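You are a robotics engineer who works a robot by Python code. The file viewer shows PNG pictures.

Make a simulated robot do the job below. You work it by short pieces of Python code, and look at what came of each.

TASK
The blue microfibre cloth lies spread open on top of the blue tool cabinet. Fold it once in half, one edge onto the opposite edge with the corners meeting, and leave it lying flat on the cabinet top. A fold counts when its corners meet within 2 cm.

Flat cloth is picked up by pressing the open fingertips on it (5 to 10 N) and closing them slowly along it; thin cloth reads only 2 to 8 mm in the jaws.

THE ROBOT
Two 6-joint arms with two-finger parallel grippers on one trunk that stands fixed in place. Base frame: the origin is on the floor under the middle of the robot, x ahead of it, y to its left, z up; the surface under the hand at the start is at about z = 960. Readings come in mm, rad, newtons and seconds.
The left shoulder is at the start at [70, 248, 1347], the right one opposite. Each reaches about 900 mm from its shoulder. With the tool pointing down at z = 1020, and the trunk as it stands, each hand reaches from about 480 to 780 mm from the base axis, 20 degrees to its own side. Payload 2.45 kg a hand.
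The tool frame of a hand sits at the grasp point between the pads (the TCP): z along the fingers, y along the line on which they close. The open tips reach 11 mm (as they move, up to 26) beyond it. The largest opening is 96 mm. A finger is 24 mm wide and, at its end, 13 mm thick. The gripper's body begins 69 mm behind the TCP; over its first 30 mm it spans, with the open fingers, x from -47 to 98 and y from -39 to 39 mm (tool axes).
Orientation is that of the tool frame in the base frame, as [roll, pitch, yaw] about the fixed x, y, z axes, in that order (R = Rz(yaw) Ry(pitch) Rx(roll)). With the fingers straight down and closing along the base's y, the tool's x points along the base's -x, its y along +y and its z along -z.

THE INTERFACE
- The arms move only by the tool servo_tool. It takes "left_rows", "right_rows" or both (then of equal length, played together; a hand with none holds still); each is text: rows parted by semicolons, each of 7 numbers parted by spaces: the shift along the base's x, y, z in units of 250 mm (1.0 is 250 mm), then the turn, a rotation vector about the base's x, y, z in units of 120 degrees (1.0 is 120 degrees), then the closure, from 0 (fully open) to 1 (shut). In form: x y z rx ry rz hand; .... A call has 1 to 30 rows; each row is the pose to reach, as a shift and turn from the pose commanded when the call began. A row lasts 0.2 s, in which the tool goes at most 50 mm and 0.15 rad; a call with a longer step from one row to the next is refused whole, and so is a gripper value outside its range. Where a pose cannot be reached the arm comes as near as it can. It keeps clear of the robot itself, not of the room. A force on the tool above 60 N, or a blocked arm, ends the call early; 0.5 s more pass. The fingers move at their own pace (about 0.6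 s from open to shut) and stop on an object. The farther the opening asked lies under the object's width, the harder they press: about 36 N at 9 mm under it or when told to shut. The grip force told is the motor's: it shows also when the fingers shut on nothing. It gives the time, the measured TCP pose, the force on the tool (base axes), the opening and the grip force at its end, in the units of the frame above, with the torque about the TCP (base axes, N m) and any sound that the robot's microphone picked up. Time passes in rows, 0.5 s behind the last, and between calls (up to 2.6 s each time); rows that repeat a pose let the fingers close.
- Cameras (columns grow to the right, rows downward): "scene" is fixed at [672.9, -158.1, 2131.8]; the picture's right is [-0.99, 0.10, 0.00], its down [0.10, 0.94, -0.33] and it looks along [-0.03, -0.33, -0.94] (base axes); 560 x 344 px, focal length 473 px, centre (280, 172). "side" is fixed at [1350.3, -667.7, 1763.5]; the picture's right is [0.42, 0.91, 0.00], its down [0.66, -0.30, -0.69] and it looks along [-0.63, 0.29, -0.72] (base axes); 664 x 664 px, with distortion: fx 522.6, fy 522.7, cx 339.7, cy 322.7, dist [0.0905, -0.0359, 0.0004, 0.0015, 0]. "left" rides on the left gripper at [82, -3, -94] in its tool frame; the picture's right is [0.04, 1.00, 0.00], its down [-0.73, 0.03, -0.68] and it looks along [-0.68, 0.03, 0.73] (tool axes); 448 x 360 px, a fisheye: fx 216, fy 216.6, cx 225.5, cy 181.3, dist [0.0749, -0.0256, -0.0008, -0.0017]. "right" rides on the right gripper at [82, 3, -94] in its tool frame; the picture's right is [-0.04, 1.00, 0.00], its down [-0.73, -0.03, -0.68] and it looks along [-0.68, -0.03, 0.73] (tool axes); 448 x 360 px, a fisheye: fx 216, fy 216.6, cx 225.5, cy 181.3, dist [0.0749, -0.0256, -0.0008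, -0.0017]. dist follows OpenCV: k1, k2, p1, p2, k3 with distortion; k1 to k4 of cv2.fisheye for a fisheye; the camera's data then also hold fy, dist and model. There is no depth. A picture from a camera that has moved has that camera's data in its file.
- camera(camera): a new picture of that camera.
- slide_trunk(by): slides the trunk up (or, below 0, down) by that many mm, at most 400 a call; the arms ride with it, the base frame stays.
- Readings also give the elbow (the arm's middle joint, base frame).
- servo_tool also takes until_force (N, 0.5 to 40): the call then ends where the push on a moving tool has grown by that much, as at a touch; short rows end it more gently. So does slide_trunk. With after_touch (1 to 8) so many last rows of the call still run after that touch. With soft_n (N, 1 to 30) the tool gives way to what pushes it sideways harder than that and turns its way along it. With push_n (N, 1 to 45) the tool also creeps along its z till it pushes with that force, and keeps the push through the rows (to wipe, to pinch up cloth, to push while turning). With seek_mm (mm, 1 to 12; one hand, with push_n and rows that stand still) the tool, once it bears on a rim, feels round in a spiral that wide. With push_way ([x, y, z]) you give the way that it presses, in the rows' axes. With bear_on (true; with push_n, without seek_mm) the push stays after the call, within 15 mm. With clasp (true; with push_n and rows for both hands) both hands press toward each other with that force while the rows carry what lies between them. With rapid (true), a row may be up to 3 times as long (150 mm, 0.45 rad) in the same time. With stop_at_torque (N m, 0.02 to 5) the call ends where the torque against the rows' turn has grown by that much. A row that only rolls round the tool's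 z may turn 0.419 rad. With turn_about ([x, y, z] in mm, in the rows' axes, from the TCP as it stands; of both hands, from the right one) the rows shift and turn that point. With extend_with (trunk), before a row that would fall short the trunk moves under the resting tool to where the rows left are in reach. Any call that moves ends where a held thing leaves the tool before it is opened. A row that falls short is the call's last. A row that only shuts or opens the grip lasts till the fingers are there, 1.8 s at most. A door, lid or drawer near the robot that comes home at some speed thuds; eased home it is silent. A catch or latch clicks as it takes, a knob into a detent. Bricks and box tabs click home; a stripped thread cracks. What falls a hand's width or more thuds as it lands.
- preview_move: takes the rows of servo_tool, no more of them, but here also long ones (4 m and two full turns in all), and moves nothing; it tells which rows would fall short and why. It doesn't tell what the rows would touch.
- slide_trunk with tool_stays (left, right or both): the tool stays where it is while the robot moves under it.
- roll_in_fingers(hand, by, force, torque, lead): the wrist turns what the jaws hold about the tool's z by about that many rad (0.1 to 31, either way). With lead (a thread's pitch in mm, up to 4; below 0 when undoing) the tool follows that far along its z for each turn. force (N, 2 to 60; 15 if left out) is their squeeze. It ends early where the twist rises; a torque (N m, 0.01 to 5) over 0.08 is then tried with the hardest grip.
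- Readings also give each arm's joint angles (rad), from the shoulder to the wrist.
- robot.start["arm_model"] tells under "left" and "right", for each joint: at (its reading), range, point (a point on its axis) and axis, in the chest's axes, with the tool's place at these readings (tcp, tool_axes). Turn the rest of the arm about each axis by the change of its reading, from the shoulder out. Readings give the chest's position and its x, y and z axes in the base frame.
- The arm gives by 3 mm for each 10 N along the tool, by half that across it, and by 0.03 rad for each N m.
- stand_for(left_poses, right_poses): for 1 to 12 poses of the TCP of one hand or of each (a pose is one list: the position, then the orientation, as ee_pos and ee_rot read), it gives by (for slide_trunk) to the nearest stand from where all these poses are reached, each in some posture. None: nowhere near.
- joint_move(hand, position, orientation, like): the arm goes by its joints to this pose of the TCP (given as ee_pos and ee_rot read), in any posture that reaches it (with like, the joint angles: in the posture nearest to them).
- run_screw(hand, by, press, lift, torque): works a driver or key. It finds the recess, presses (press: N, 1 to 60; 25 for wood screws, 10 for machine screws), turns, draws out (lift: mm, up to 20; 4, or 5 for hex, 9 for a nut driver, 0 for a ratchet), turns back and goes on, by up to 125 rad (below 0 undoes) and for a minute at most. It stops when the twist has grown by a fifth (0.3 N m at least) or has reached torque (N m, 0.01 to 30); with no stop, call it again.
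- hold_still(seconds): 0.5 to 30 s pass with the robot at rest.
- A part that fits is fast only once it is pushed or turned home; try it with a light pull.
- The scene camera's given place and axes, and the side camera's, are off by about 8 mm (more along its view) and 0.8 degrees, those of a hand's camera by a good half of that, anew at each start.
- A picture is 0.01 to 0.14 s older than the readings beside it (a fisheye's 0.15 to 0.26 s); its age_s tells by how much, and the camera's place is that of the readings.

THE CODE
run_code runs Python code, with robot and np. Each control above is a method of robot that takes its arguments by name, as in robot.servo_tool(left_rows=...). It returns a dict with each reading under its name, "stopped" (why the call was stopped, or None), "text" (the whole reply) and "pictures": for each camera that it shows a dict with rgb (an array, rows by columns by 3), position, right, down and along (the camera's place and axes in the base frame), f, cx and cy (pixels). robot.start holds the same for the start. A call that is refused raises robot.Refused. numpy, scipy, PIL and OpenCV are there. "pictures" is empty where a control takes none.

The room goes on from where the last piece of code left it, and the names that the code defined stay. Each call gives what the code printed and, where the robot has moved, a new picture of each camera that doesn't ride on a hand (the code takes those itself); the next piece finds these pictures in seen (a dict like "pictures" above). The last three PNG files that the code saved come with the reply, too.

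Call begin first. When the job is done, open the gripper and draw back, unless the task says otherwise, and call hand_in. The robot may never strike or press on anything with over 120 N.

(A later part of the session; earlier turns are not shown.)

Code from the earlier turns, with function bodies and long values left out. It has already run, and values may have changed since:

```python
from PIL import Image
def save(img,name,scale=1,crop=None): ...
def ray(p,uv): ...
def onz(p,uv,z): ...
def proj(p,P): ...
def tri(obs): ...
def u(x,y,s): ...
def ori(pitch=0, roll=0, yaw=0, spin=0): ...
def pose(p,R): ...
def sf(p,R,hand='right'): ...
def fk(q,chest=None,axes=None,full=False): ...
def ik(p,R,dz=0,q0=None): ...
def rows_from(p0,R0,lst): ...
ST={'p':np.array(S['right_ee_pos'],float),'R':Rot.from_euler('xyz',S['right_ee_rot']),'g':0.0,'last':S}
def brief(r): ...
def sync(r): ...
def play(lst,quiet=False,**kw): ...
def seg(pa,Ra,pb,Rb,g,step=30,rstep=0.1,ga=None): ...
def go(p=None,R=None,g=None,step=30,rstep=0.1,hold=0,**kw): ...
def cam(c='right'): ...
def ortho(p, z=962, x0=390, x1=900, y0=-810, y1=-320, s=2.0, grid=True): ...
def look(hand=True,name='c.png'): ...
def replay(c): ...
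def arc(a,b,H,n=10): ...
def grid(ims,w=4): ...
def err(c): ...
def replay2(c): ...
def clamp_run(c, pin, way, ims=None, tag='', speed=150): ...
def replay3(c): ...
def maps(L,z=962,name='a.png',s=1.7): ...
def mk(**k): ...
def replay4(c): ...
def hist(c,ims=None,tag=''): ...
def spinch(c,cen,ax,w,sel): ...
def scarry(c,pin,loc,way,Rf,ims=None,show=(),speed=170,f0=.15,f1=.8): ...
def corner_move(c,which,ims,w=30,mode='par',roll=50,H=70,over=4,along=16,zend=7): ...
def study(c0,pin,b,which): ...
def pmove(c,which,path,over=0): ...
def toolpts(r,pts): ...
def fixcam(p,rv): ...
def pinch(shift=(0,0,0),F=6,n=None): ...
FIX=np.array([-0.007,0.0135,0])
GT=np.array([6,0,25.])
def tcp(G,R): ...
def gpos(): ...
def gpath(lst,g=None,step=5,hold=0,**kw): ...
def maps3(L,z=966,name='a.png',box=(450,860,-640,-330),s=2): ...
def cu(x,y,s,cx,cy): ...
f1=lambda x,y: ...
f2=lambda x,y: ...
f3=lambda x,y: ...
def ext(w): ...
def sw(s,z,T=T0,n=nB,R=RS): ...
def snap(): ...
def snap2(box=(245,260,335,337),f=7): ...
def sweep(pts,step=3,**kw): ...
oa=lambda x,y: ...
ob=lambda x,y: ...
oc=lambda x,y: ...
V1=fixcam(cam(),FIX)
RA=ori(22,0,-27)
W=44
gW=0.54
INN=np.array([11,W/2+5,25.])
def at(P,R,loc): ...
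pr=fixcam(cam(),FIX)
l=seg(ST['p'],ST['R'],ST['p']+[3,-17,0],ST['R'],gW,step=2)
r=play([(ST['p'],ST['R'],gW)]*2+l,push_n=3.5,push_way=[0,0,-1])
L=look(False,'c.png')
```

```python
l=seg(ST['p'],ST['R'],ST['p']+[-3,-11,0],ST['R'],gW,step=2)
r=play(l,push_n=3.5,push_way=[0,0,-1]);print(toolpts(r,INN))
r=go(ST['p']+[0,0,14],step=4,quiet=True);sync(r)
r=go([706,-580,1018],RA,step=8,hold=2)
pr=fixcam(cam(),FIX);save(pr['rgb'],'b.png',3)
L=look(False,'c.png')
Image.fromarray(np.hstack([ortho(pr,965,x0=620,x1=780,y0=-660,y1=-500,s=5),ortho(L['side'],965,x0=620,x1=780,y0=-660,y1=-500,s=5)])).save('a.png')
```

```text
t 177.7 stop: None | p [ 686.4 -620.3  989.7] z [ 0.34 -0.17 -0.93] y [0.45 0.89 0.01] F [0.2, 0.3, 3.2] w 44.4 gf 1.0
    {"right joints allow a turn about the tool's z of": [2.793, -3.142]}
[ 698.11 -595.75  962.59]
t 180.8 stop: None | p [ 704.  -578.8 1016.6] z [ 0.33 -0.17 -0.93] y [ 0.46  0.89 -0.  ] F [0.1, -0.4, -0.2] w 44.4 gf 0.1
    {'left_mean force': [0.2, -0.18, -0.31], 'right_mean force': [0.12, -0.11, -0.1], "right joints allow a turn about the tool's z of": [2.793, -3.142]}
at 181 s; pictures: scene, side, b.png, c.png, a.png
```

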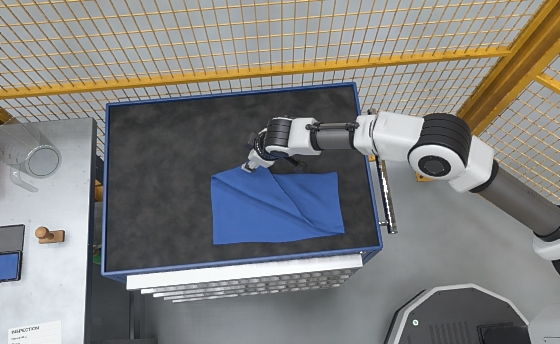

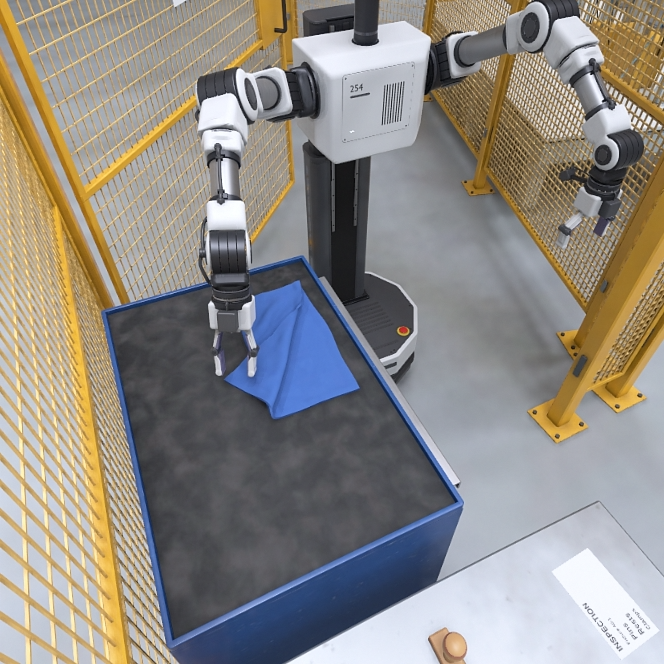

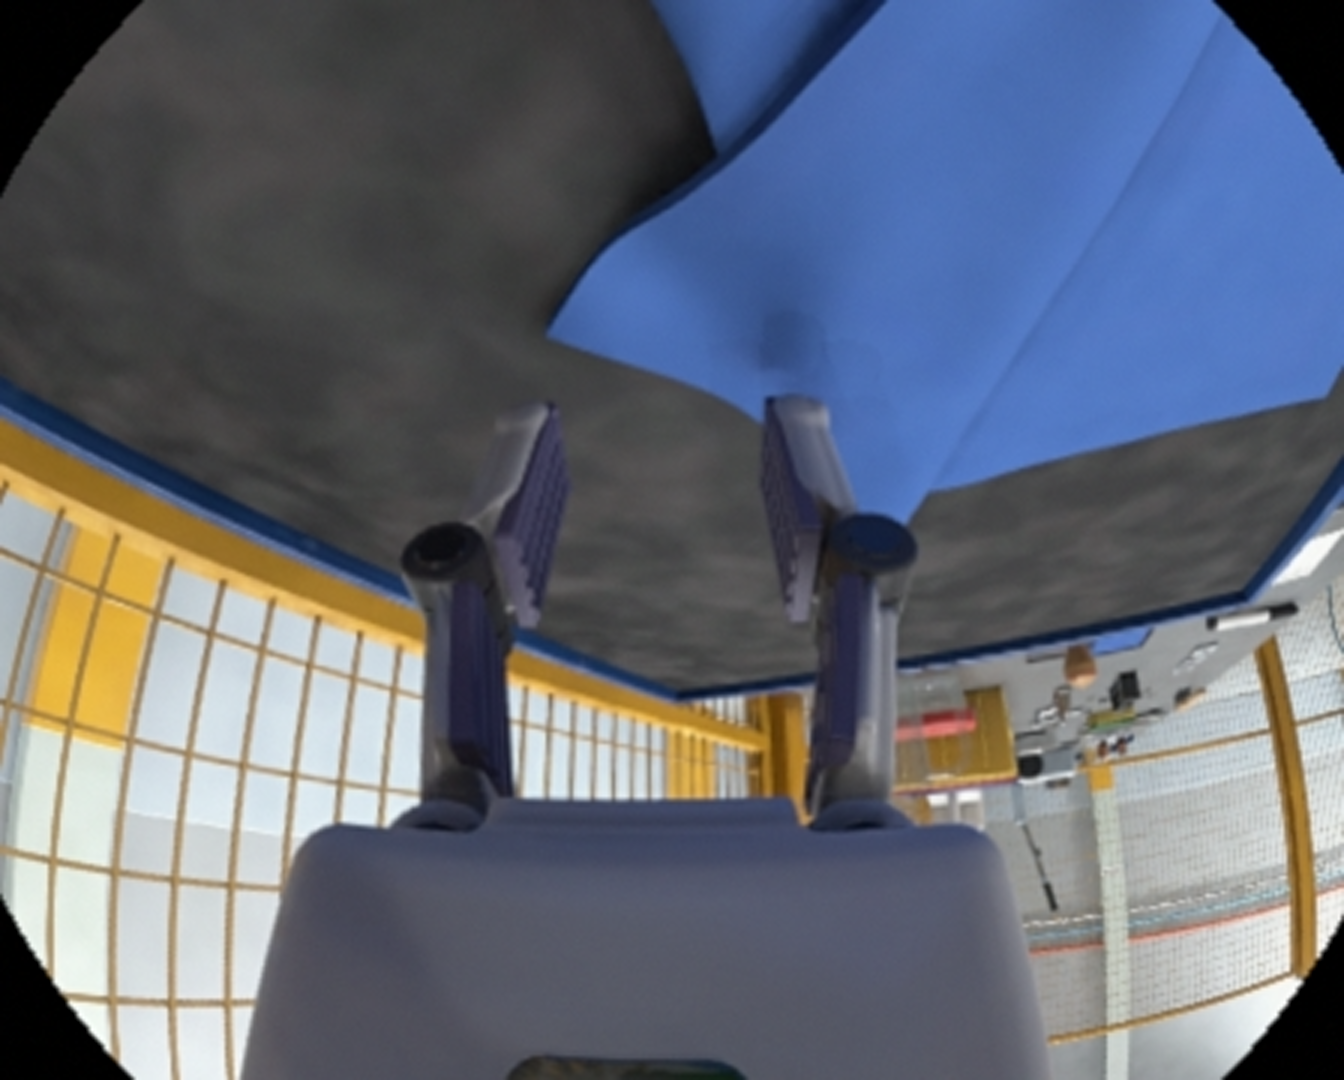

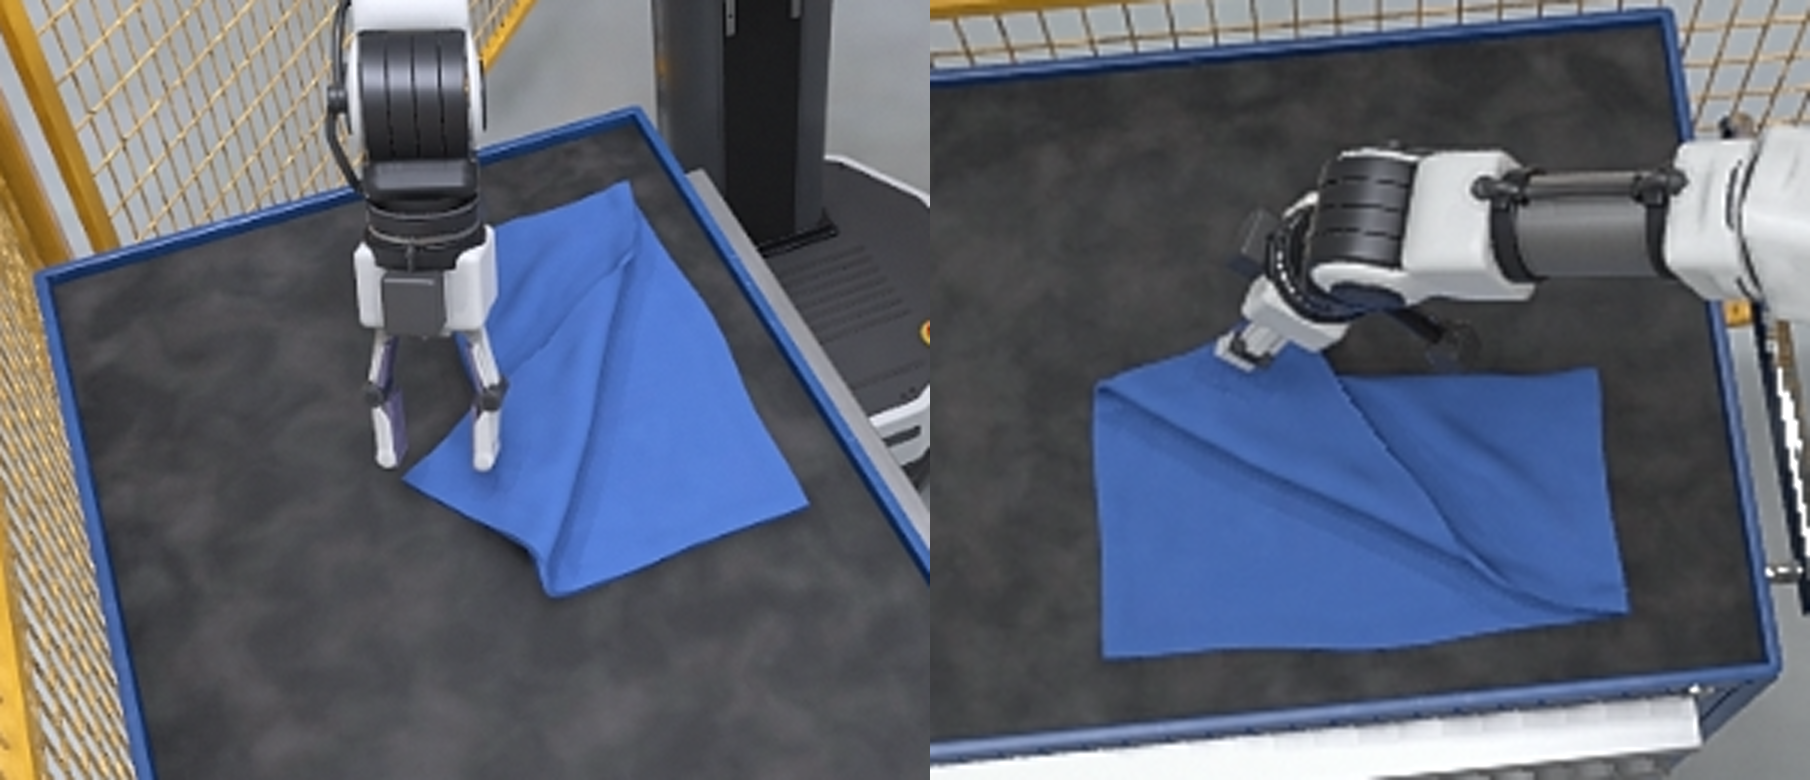

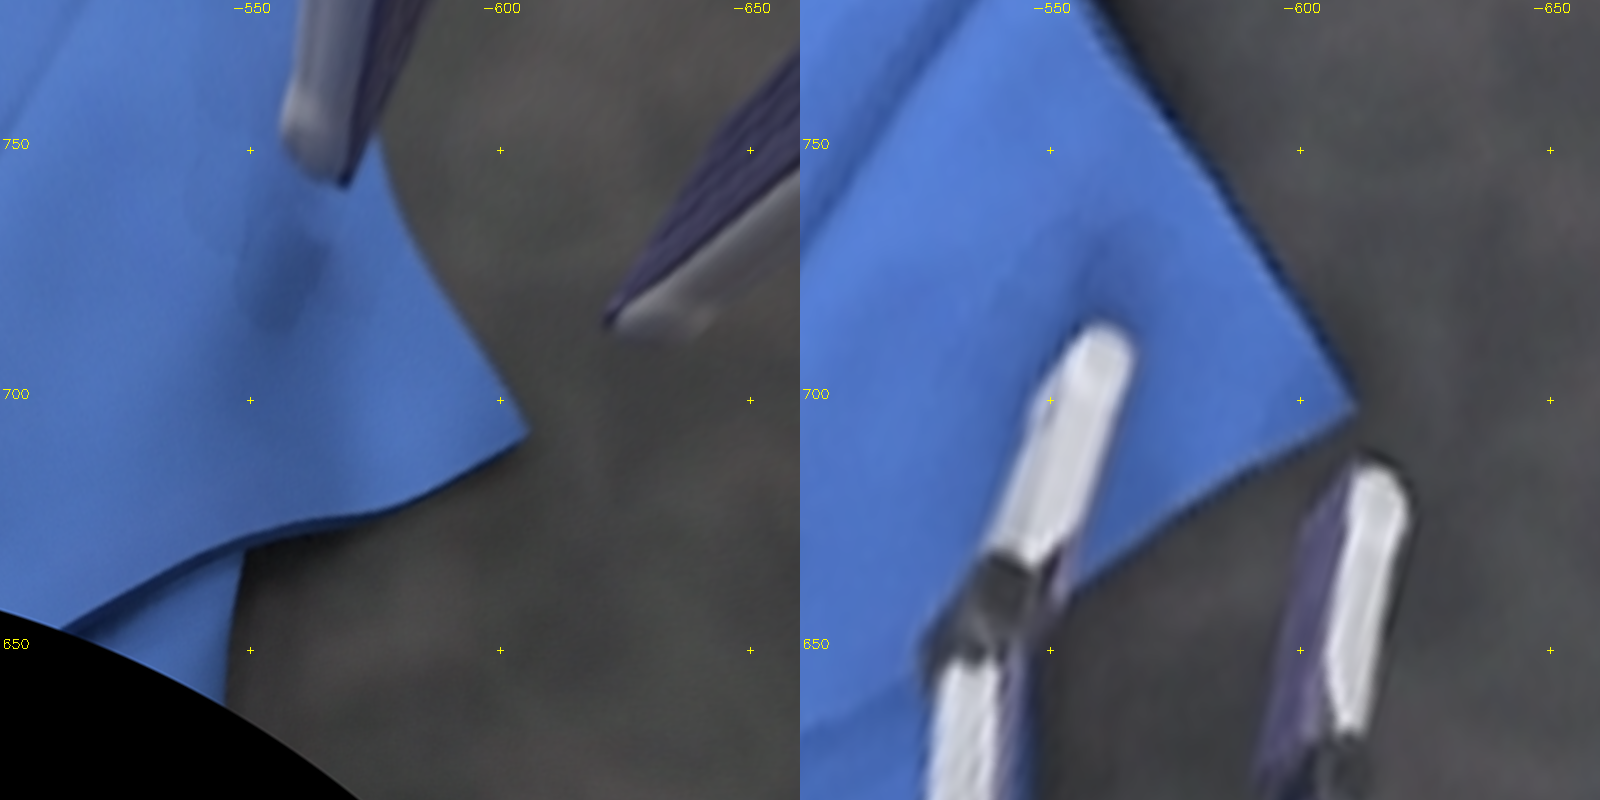

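```python
sync(ST['last'])
r=go(at([699,-588,985],RA,INN),RA,step=8,quiet=True)
r=go(at([699,-588,972],RA,INN),RA,step=4,quiet=True)
r=go(ST['p']+[0,0,-16],step=2,until_force=2.5,quiet=True);print(toolpts(r,INN))
l=seg(ST['p'],ST['R'],ST['p']+[-3,-11,0],ST['R'],gW,step=2)
r=play([(ST['p'],ST['R'],gW)]*2+l,push_n=3.5,push_way=[0,0,-1],quiet=True);print(toolpts(r,INN))
r=go(ST['p']+[0,0,14],step=4,quiet=True);sync(r)
RA=ori(22,0,-22)
r=go([703,-587,1015],RA,step=8,hold=2)
pr=fixcam(cam(),FIX)
L=look(False,'c.png');maps3(L,966,'b.png')
Image.fromarray(np.hstack([ortho(pr,965,x0=620,x1=780,y0=-660,y1=-500,s=5),ortho(L['side'],965,x0=620,x1=780,y0=-660,y1=-500,s=5)])).save('a.png')
```

```text
[ 700.34 -586.82  962.46]
[ 697.34 -597.96  961.61]
t 190.1 stop: None | p [ 699.6 -586.5 1015.8] z [ 0.34 -0.13 -0.93] y [0.37 0.93 0.01] F [1.0, 0.0, 0.0] w 44.3 gf 0.0
    {'left_mean force': [-0.33, 0.0, 0.07], 'right_mean force': [-0.16, -0.05, 0.33], "right joints allow a turn about the tool's z of": [2.967, -2.967]}
at 190 s; pictures: scene, side, c.png, b.png, a.png
```

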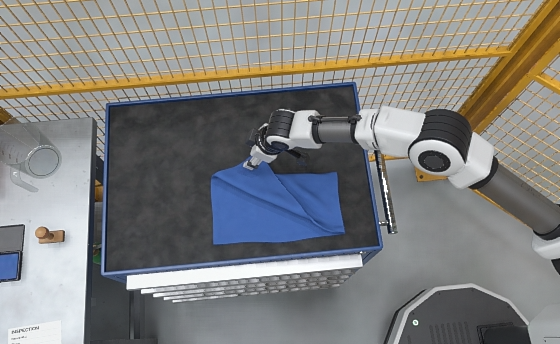

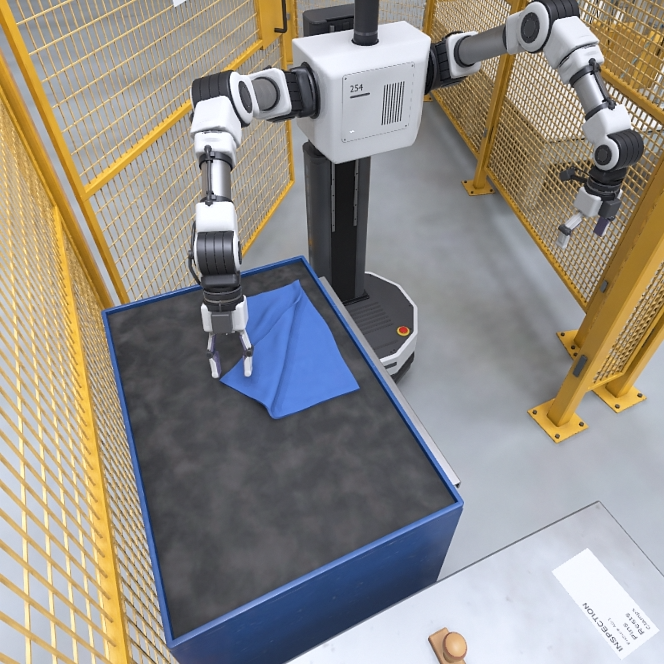

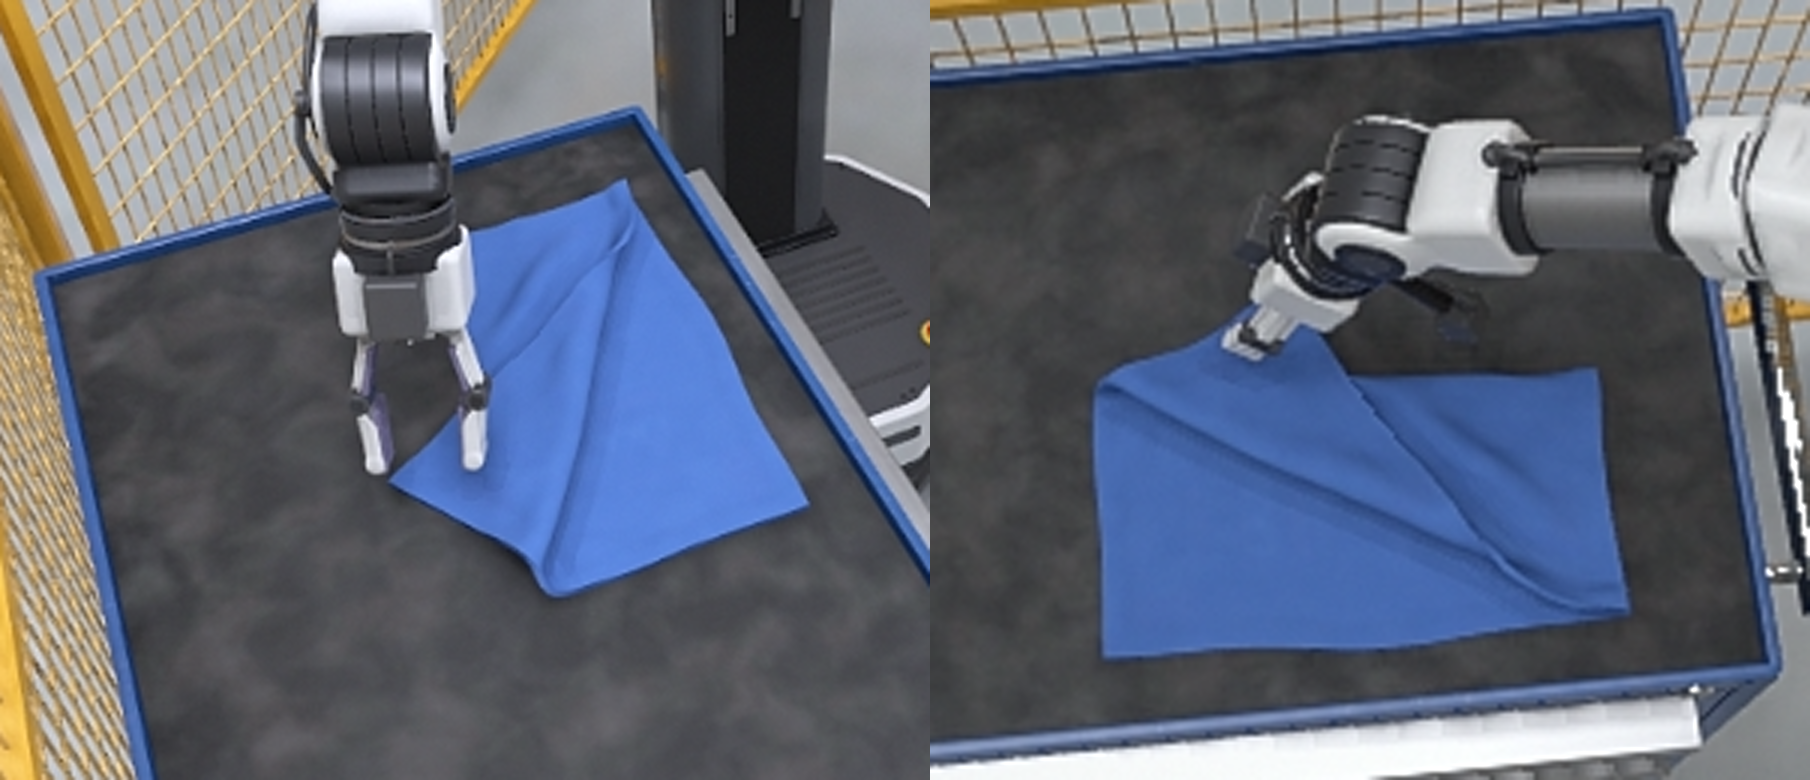

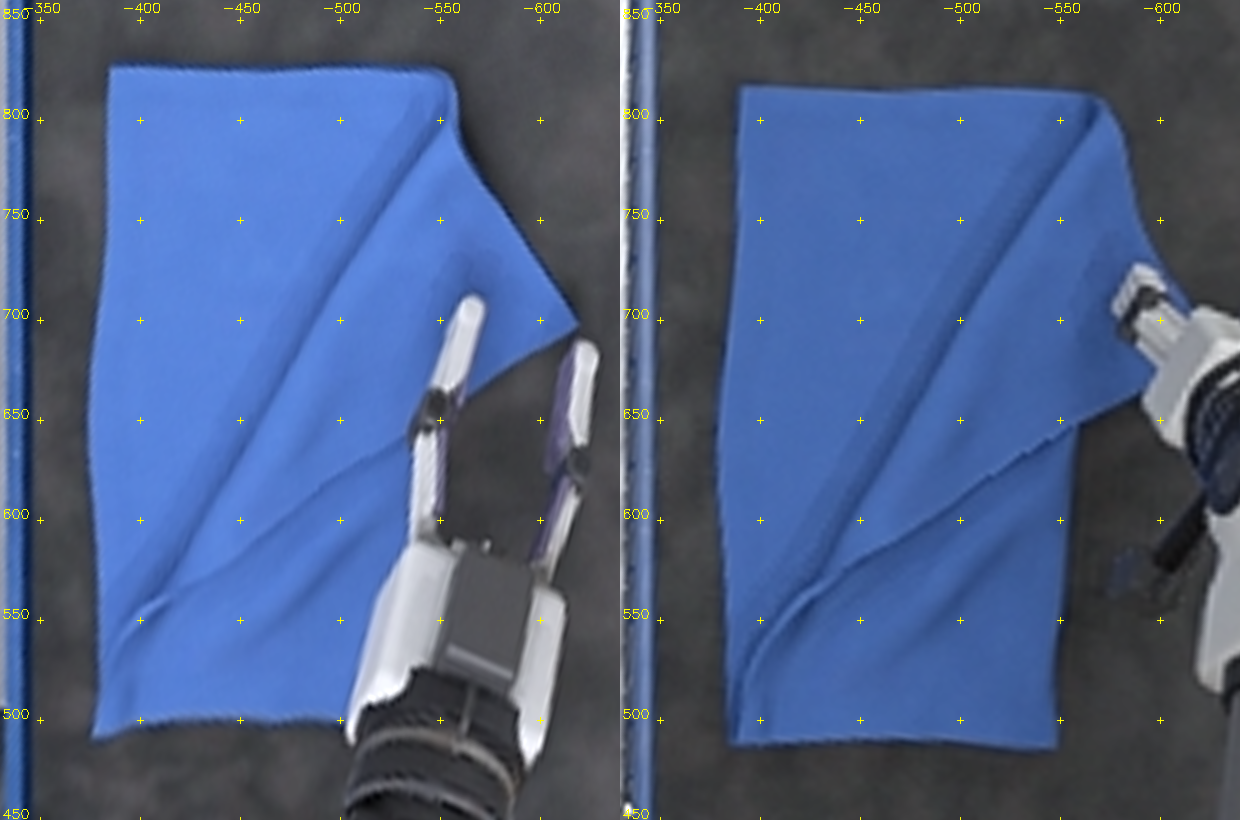

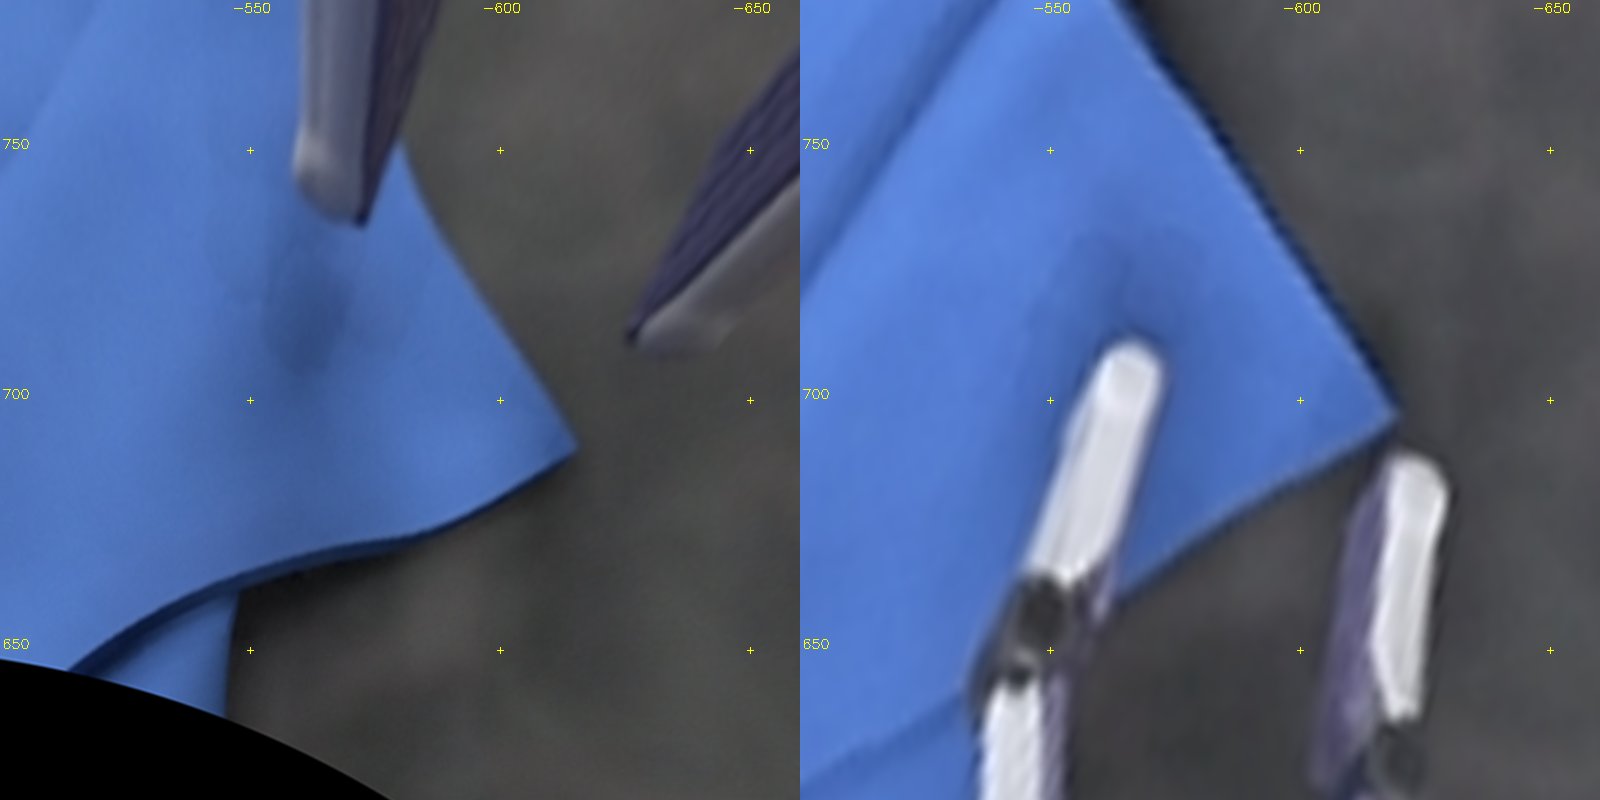

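```python
sync(ST['last'])
r=go([703,-586,1001],RA,step=6,hold=1)
r=go(ST['p']+[0,0,-22],step=2,until_force=2.5)
pr=cam();save(pr['rgb'],'a.png',6,crop=(150,80,310,210))
```

```text
t 191.1 stop: None | p [ 705.7 -586.7 1001.3] z [ 0.35 -0.14 -0.93] y [ 0.37  0.93 -0.  ] F [-0.6, 0.6, -0.6] w 44.3 gf 0.0
    {"right joints allow a turn about the tool's z of": [2.967, -2.967]}
t 193.0 stop: stopped in row 7 (right hand): the force on the tool changed by as much as was asked; the commanded pose now lies on the row's line, as far along as the tool got | p [ 703.8 -584.3  991.9] z [ 0.35 -0.14 -0.93] y [ 0.37  0.93 -0.  ] F [0.5, 0.5, 2.8] w 44.3 gf 0.8
    {"right joints allow a turn about the tool's z of": [2.967, -2.967], 'stopped in row 7 (right hand)': "the force on the tool changed by as much as was asked; the commanded pose now lies on the row's line, as far along as the tool got"}
at 193 s; pictures: scene, side, a.png
```

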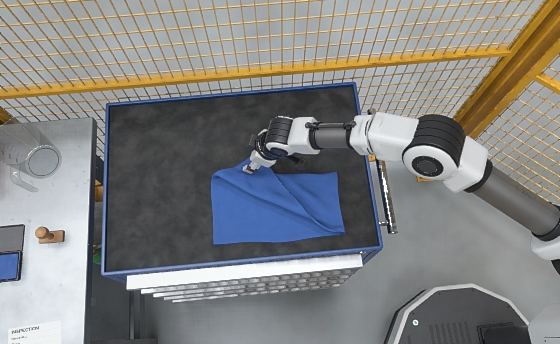

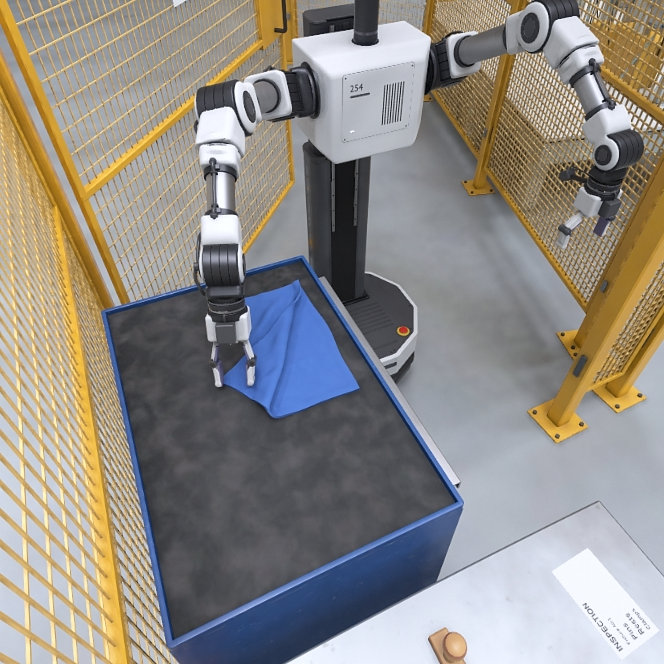

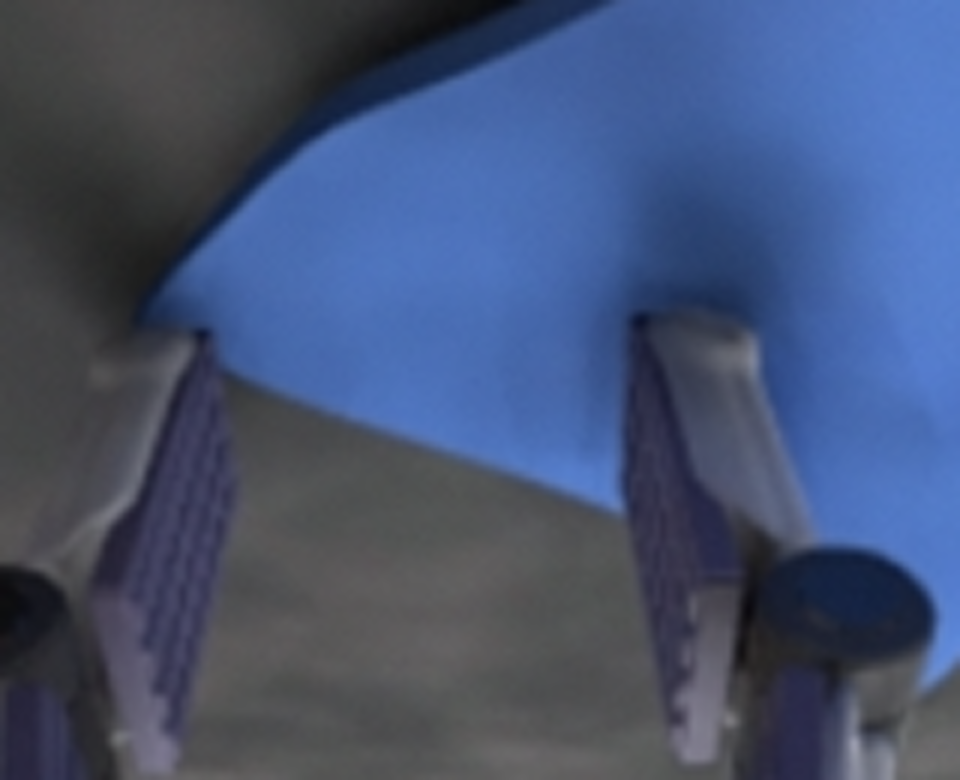

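```python
RA=ori(22,3,-22)
r=go(ST['p']+[0,0,7],step=3,quiet=True);sync(r)
r=go([700.3,-585.6,998],RA,step=3,hold=1)
r=go(ST['p']+[0,0,-18],step=2,until_force=3)
pr=cam();save(pr['rgb'],'a.png',6,crop=(150,80,310,210))
r=pinch(shift=np.array([.37,.93,0])*15,F=7)
pr=cam();save(pr['rgb'],'b.png',6,crop=(150,80,310,210))
save(cam('side')['rgb'],'c.png',6,crop=(180,300,330,430))
```

```text
t 194.8 stop: None | p [ 700.9 -586.7  997.5] z [ 0.37 -0.09 -0.93] y [0.37 0.93 0.05] F [-0.4, -0.6, 0.1] w 44.3 gf 0.0
    {"right joints allow a turn about the tool's z of": [2.967, -2.967]}
t 196.5 stop: stopped in row 6 (right hand): the force on the tool changed by as much as was asked; the commanded pose now lies on the row's line, as far along as the tool got | p [ 699.1 -585.8  991.5] z [ 0.36 -0.1  -0.93] y [0.37 0.93 0.05] F [0.2, -1.0, 2.1] w 44.3 gf 0.5
    {"right joints allow a turn about the tool's z of": [2.967, -2.967], 'stopped in row 6 (right hand)': "the force on the tool changed by as much as was asked; the commanded pose now lies on the row's line, as far along as the tool got"}
t 202.7 stop: None | p [ 706.  -571.8  990.3] z [ 0.37 -0.1  -0.93] y [0.37 0.93 0.05] F [0.0, -1.0, 7.6] w 3.9 gf 36.1
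    {'left_mean force': [-0.07, 0.04, 0.02], 'right_mean force': [-0.83, -1.12, 7.25], "right joints allow a turn about the tool's z of": [2.967, -2.967]}
at 203 s; pictures: scene, side, a.png, b.png, c.png
```

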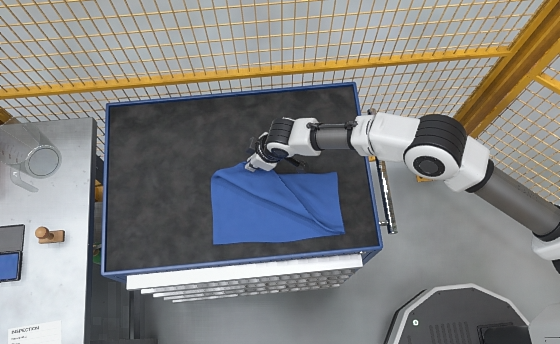

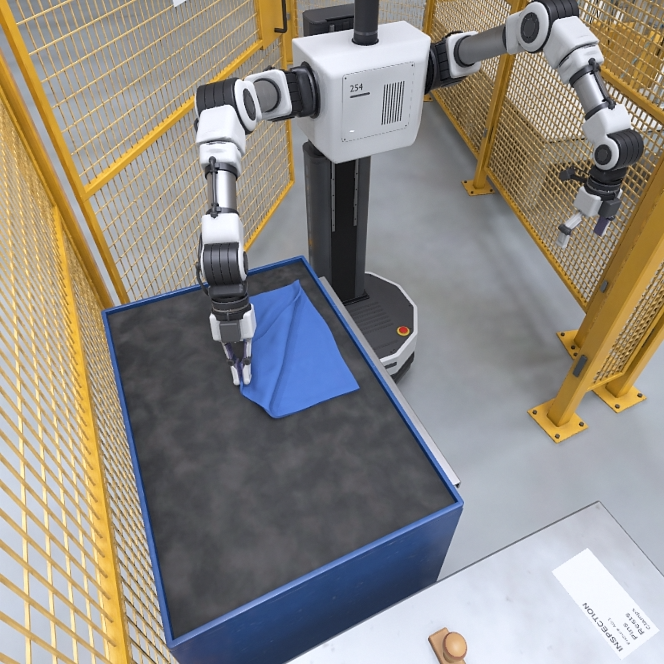

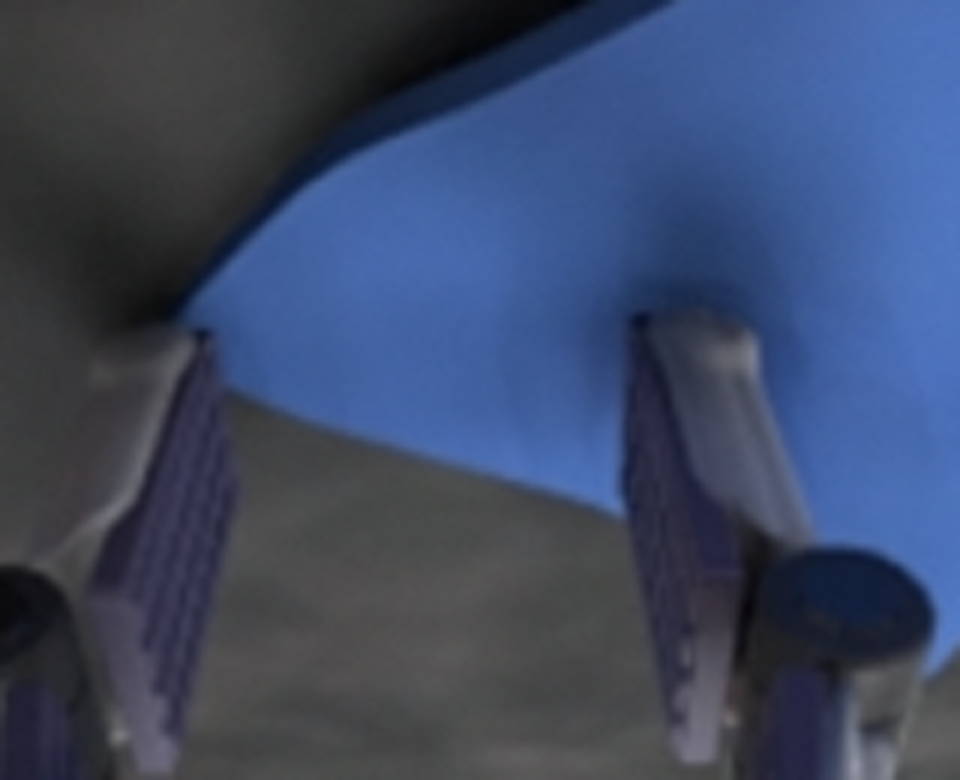

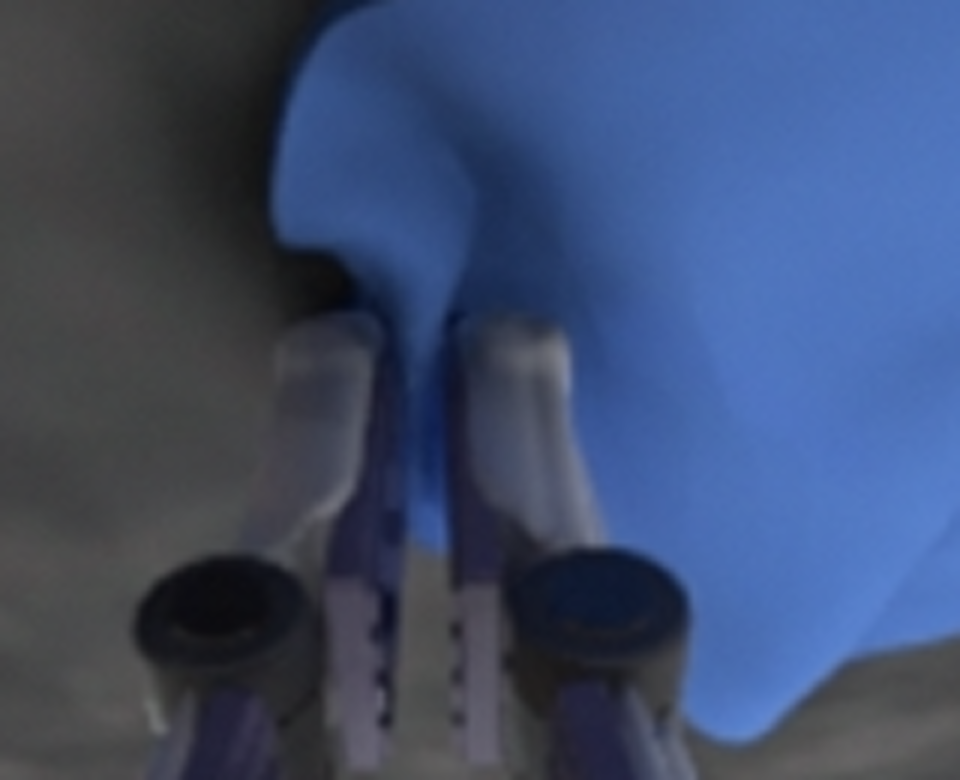

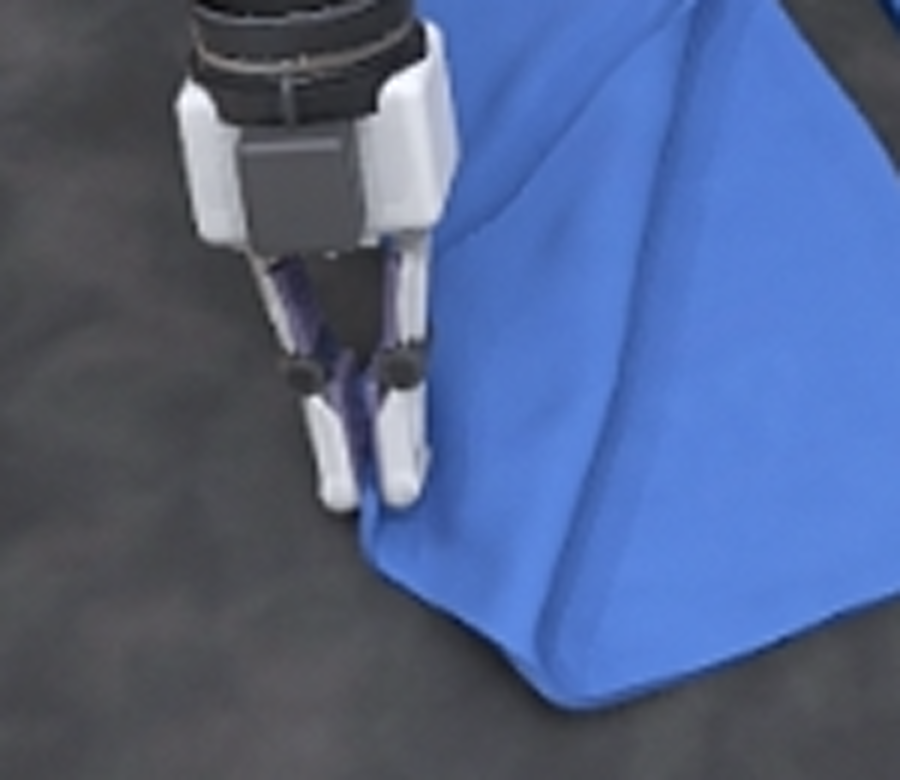

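```python
import inspect
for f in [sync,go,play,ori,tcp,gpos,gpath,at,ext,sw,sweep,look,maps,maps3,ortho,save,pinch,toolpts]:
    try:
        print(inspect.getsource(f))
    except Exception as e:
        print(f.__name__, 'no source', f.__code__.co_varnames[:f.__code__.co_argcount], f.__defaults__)
print(ST['p'],ST['g'])
L=look('right','a0')
```

```text
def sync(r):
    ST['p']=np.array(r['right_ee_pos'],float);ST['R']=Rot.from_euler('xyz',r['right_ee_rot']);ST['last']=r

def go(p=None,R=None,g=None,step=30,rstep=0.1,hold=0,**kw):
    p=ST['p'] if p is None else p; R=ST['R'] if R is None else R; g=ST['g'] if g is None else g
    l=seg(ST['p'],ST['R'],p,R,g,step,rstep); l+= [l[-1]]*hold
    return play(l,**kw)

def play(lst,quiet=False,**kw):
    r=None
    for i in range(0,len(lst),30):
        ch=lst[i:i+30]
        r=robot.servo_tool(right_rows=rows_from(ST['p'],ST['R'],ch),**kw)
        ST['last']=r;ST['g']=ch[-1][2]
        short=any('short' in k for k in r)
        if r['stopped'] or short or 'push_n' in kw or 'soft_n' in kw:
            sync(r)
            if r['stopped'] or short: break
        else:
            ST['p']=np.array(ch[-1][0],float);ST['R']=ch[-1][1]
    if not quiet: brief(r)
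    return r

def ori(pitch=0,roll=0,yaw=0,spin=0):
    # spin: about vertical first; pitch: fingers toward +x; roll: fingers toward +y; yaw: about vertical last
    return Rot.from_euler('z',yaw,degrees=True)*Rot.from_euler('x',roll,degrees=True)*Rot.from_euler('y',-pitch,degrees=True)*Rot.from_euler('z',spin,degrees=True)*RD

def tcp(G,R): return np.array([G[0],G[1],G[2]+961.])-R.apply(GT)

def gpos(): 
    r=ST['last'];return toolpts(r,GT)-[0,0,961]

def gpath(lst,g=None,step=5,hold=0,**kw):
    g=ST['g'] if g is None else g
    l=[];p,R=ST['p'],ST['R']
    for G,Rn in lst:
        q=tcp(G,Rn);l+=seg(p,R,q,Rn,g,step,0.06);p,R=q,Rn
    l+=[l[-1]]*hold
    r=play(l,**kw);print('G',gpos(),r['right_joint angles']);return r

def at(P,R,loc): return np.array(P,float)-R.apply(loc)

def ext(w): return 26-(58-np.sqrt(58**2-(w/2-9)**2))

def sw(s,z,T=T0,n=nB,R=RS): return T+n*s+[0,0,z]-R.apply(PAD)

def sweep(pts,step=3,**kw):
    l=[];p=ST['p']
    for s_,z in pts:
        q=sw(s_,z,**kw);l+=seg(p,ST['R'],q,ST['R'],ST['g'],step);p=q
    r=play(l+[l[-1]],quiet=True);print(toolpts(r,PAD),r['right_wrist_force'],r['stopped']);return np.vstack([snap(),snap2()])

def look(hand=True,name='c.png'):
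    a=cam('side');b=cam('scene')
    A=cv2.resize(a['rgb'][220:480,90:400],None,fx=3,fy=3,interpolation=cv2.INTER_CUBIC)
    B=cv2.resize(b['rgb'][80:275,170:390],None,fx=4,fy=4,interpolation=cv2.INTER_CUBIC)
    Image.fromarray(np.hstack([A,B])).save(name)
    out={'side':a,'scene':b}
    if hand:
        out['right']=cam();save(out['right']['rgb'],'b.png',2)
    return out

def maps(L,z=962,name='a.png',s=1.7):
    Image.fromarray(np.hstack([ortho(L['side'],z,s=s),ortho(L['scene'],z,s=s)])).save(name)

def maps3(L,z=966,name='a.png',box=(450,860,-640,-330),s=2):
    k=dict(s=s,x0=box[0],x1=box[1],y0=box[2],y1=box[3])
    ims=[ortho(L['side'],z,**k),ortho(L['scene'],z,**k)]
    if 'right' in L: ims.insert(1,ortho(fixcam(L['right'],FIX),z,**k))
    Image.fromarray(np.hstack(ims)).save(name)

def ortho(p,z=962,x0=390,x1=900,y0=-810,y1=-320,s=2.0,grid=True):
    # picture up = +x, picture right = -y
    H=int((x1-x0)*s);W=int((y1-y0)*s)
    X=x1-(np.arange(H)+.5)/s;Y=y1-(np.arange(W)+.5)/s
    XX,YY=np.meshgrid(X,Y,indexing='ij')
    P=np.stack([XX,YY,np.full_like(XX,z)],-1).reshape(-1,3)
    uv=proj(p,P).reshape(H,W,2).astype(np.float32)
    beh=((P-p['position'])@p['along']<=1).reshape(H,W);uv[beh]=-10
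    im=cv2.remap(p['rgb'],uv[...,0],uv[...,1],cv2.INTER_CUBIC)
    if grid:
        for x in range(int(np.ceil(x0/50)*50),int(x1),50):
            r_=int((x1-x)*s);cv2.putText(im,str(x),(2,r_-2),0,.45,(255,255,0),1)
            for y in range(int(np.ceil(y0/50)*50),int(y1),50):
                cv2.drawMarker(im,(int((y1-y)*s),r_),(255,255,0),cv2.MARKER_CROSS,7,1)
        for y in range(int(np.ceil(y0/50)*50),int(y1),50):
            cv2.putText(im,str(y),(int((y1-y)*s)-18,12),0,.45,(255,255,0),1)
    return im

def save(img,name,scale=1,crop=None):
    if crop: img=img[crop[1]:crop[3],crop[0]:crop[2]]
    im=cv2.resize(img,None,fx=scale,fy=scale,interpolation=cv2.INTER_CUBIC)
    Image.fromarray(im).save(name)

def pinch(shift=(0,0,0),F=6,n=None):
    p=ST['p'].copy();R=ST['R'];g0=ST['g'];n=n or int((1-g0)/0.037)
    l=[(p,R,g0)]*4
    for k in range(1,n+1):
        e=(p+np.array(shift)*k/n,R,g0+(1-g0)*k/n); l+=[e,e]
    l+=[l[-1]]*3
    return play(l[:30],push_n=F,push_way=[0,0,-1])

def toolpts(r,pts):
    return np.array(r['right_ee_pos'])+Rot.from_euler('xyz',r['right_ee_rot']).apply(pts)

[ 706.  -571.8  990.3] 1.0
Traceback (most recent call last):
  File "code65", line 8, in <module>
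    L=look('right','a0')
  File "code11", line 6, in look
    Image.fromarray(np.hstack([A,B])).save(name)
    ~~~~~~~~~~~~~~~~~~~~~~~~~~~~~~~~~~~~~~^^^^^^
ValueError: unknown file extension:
at 203 s; pictures: none, as the robot has not moved
```

```python
print(GT, gpos())
r=go(ST['p']+[0,0,12],step=4,hold=1)
sync(r); print(gpos())
r=go(ST['p']+[3,6,14],step=4,hold=1)
print(gpos())
L=look(); maps3(L,966,box=(450,880,-660,-330),s=1.8)
```

```text
[ 6.  0. 25.] [ 710.02 -572.03    3.91]
t 203.7 stop: None | p [ 705.8 -573.7  999.8] z [ 0.36 -0.09 -0.93] y [0.37 0.93 0.05] F [-0.2, -0.5, 0.4] w 3.9 gf 35.9
    {"right joints allow a turn about the tool's z of": [2.967, -2.967]}
[ 709.73 -573.89   13.39]
t 205.0 stop: None | p [ 709.3 -565.9 1012.8] z [ 0.36 -0.1  -0.93] y [0.37 0.93 0.05] F [-0.4, 0.3, 0.6] w 3.9 gf 37.2
    {"right joints allow a turn about the tool's z of": [2.967, -2.967]}
[ 713.26 -566.13   26.4 ]
at 206 s; pictures: scene, side, c.png, b.png, a.png
```

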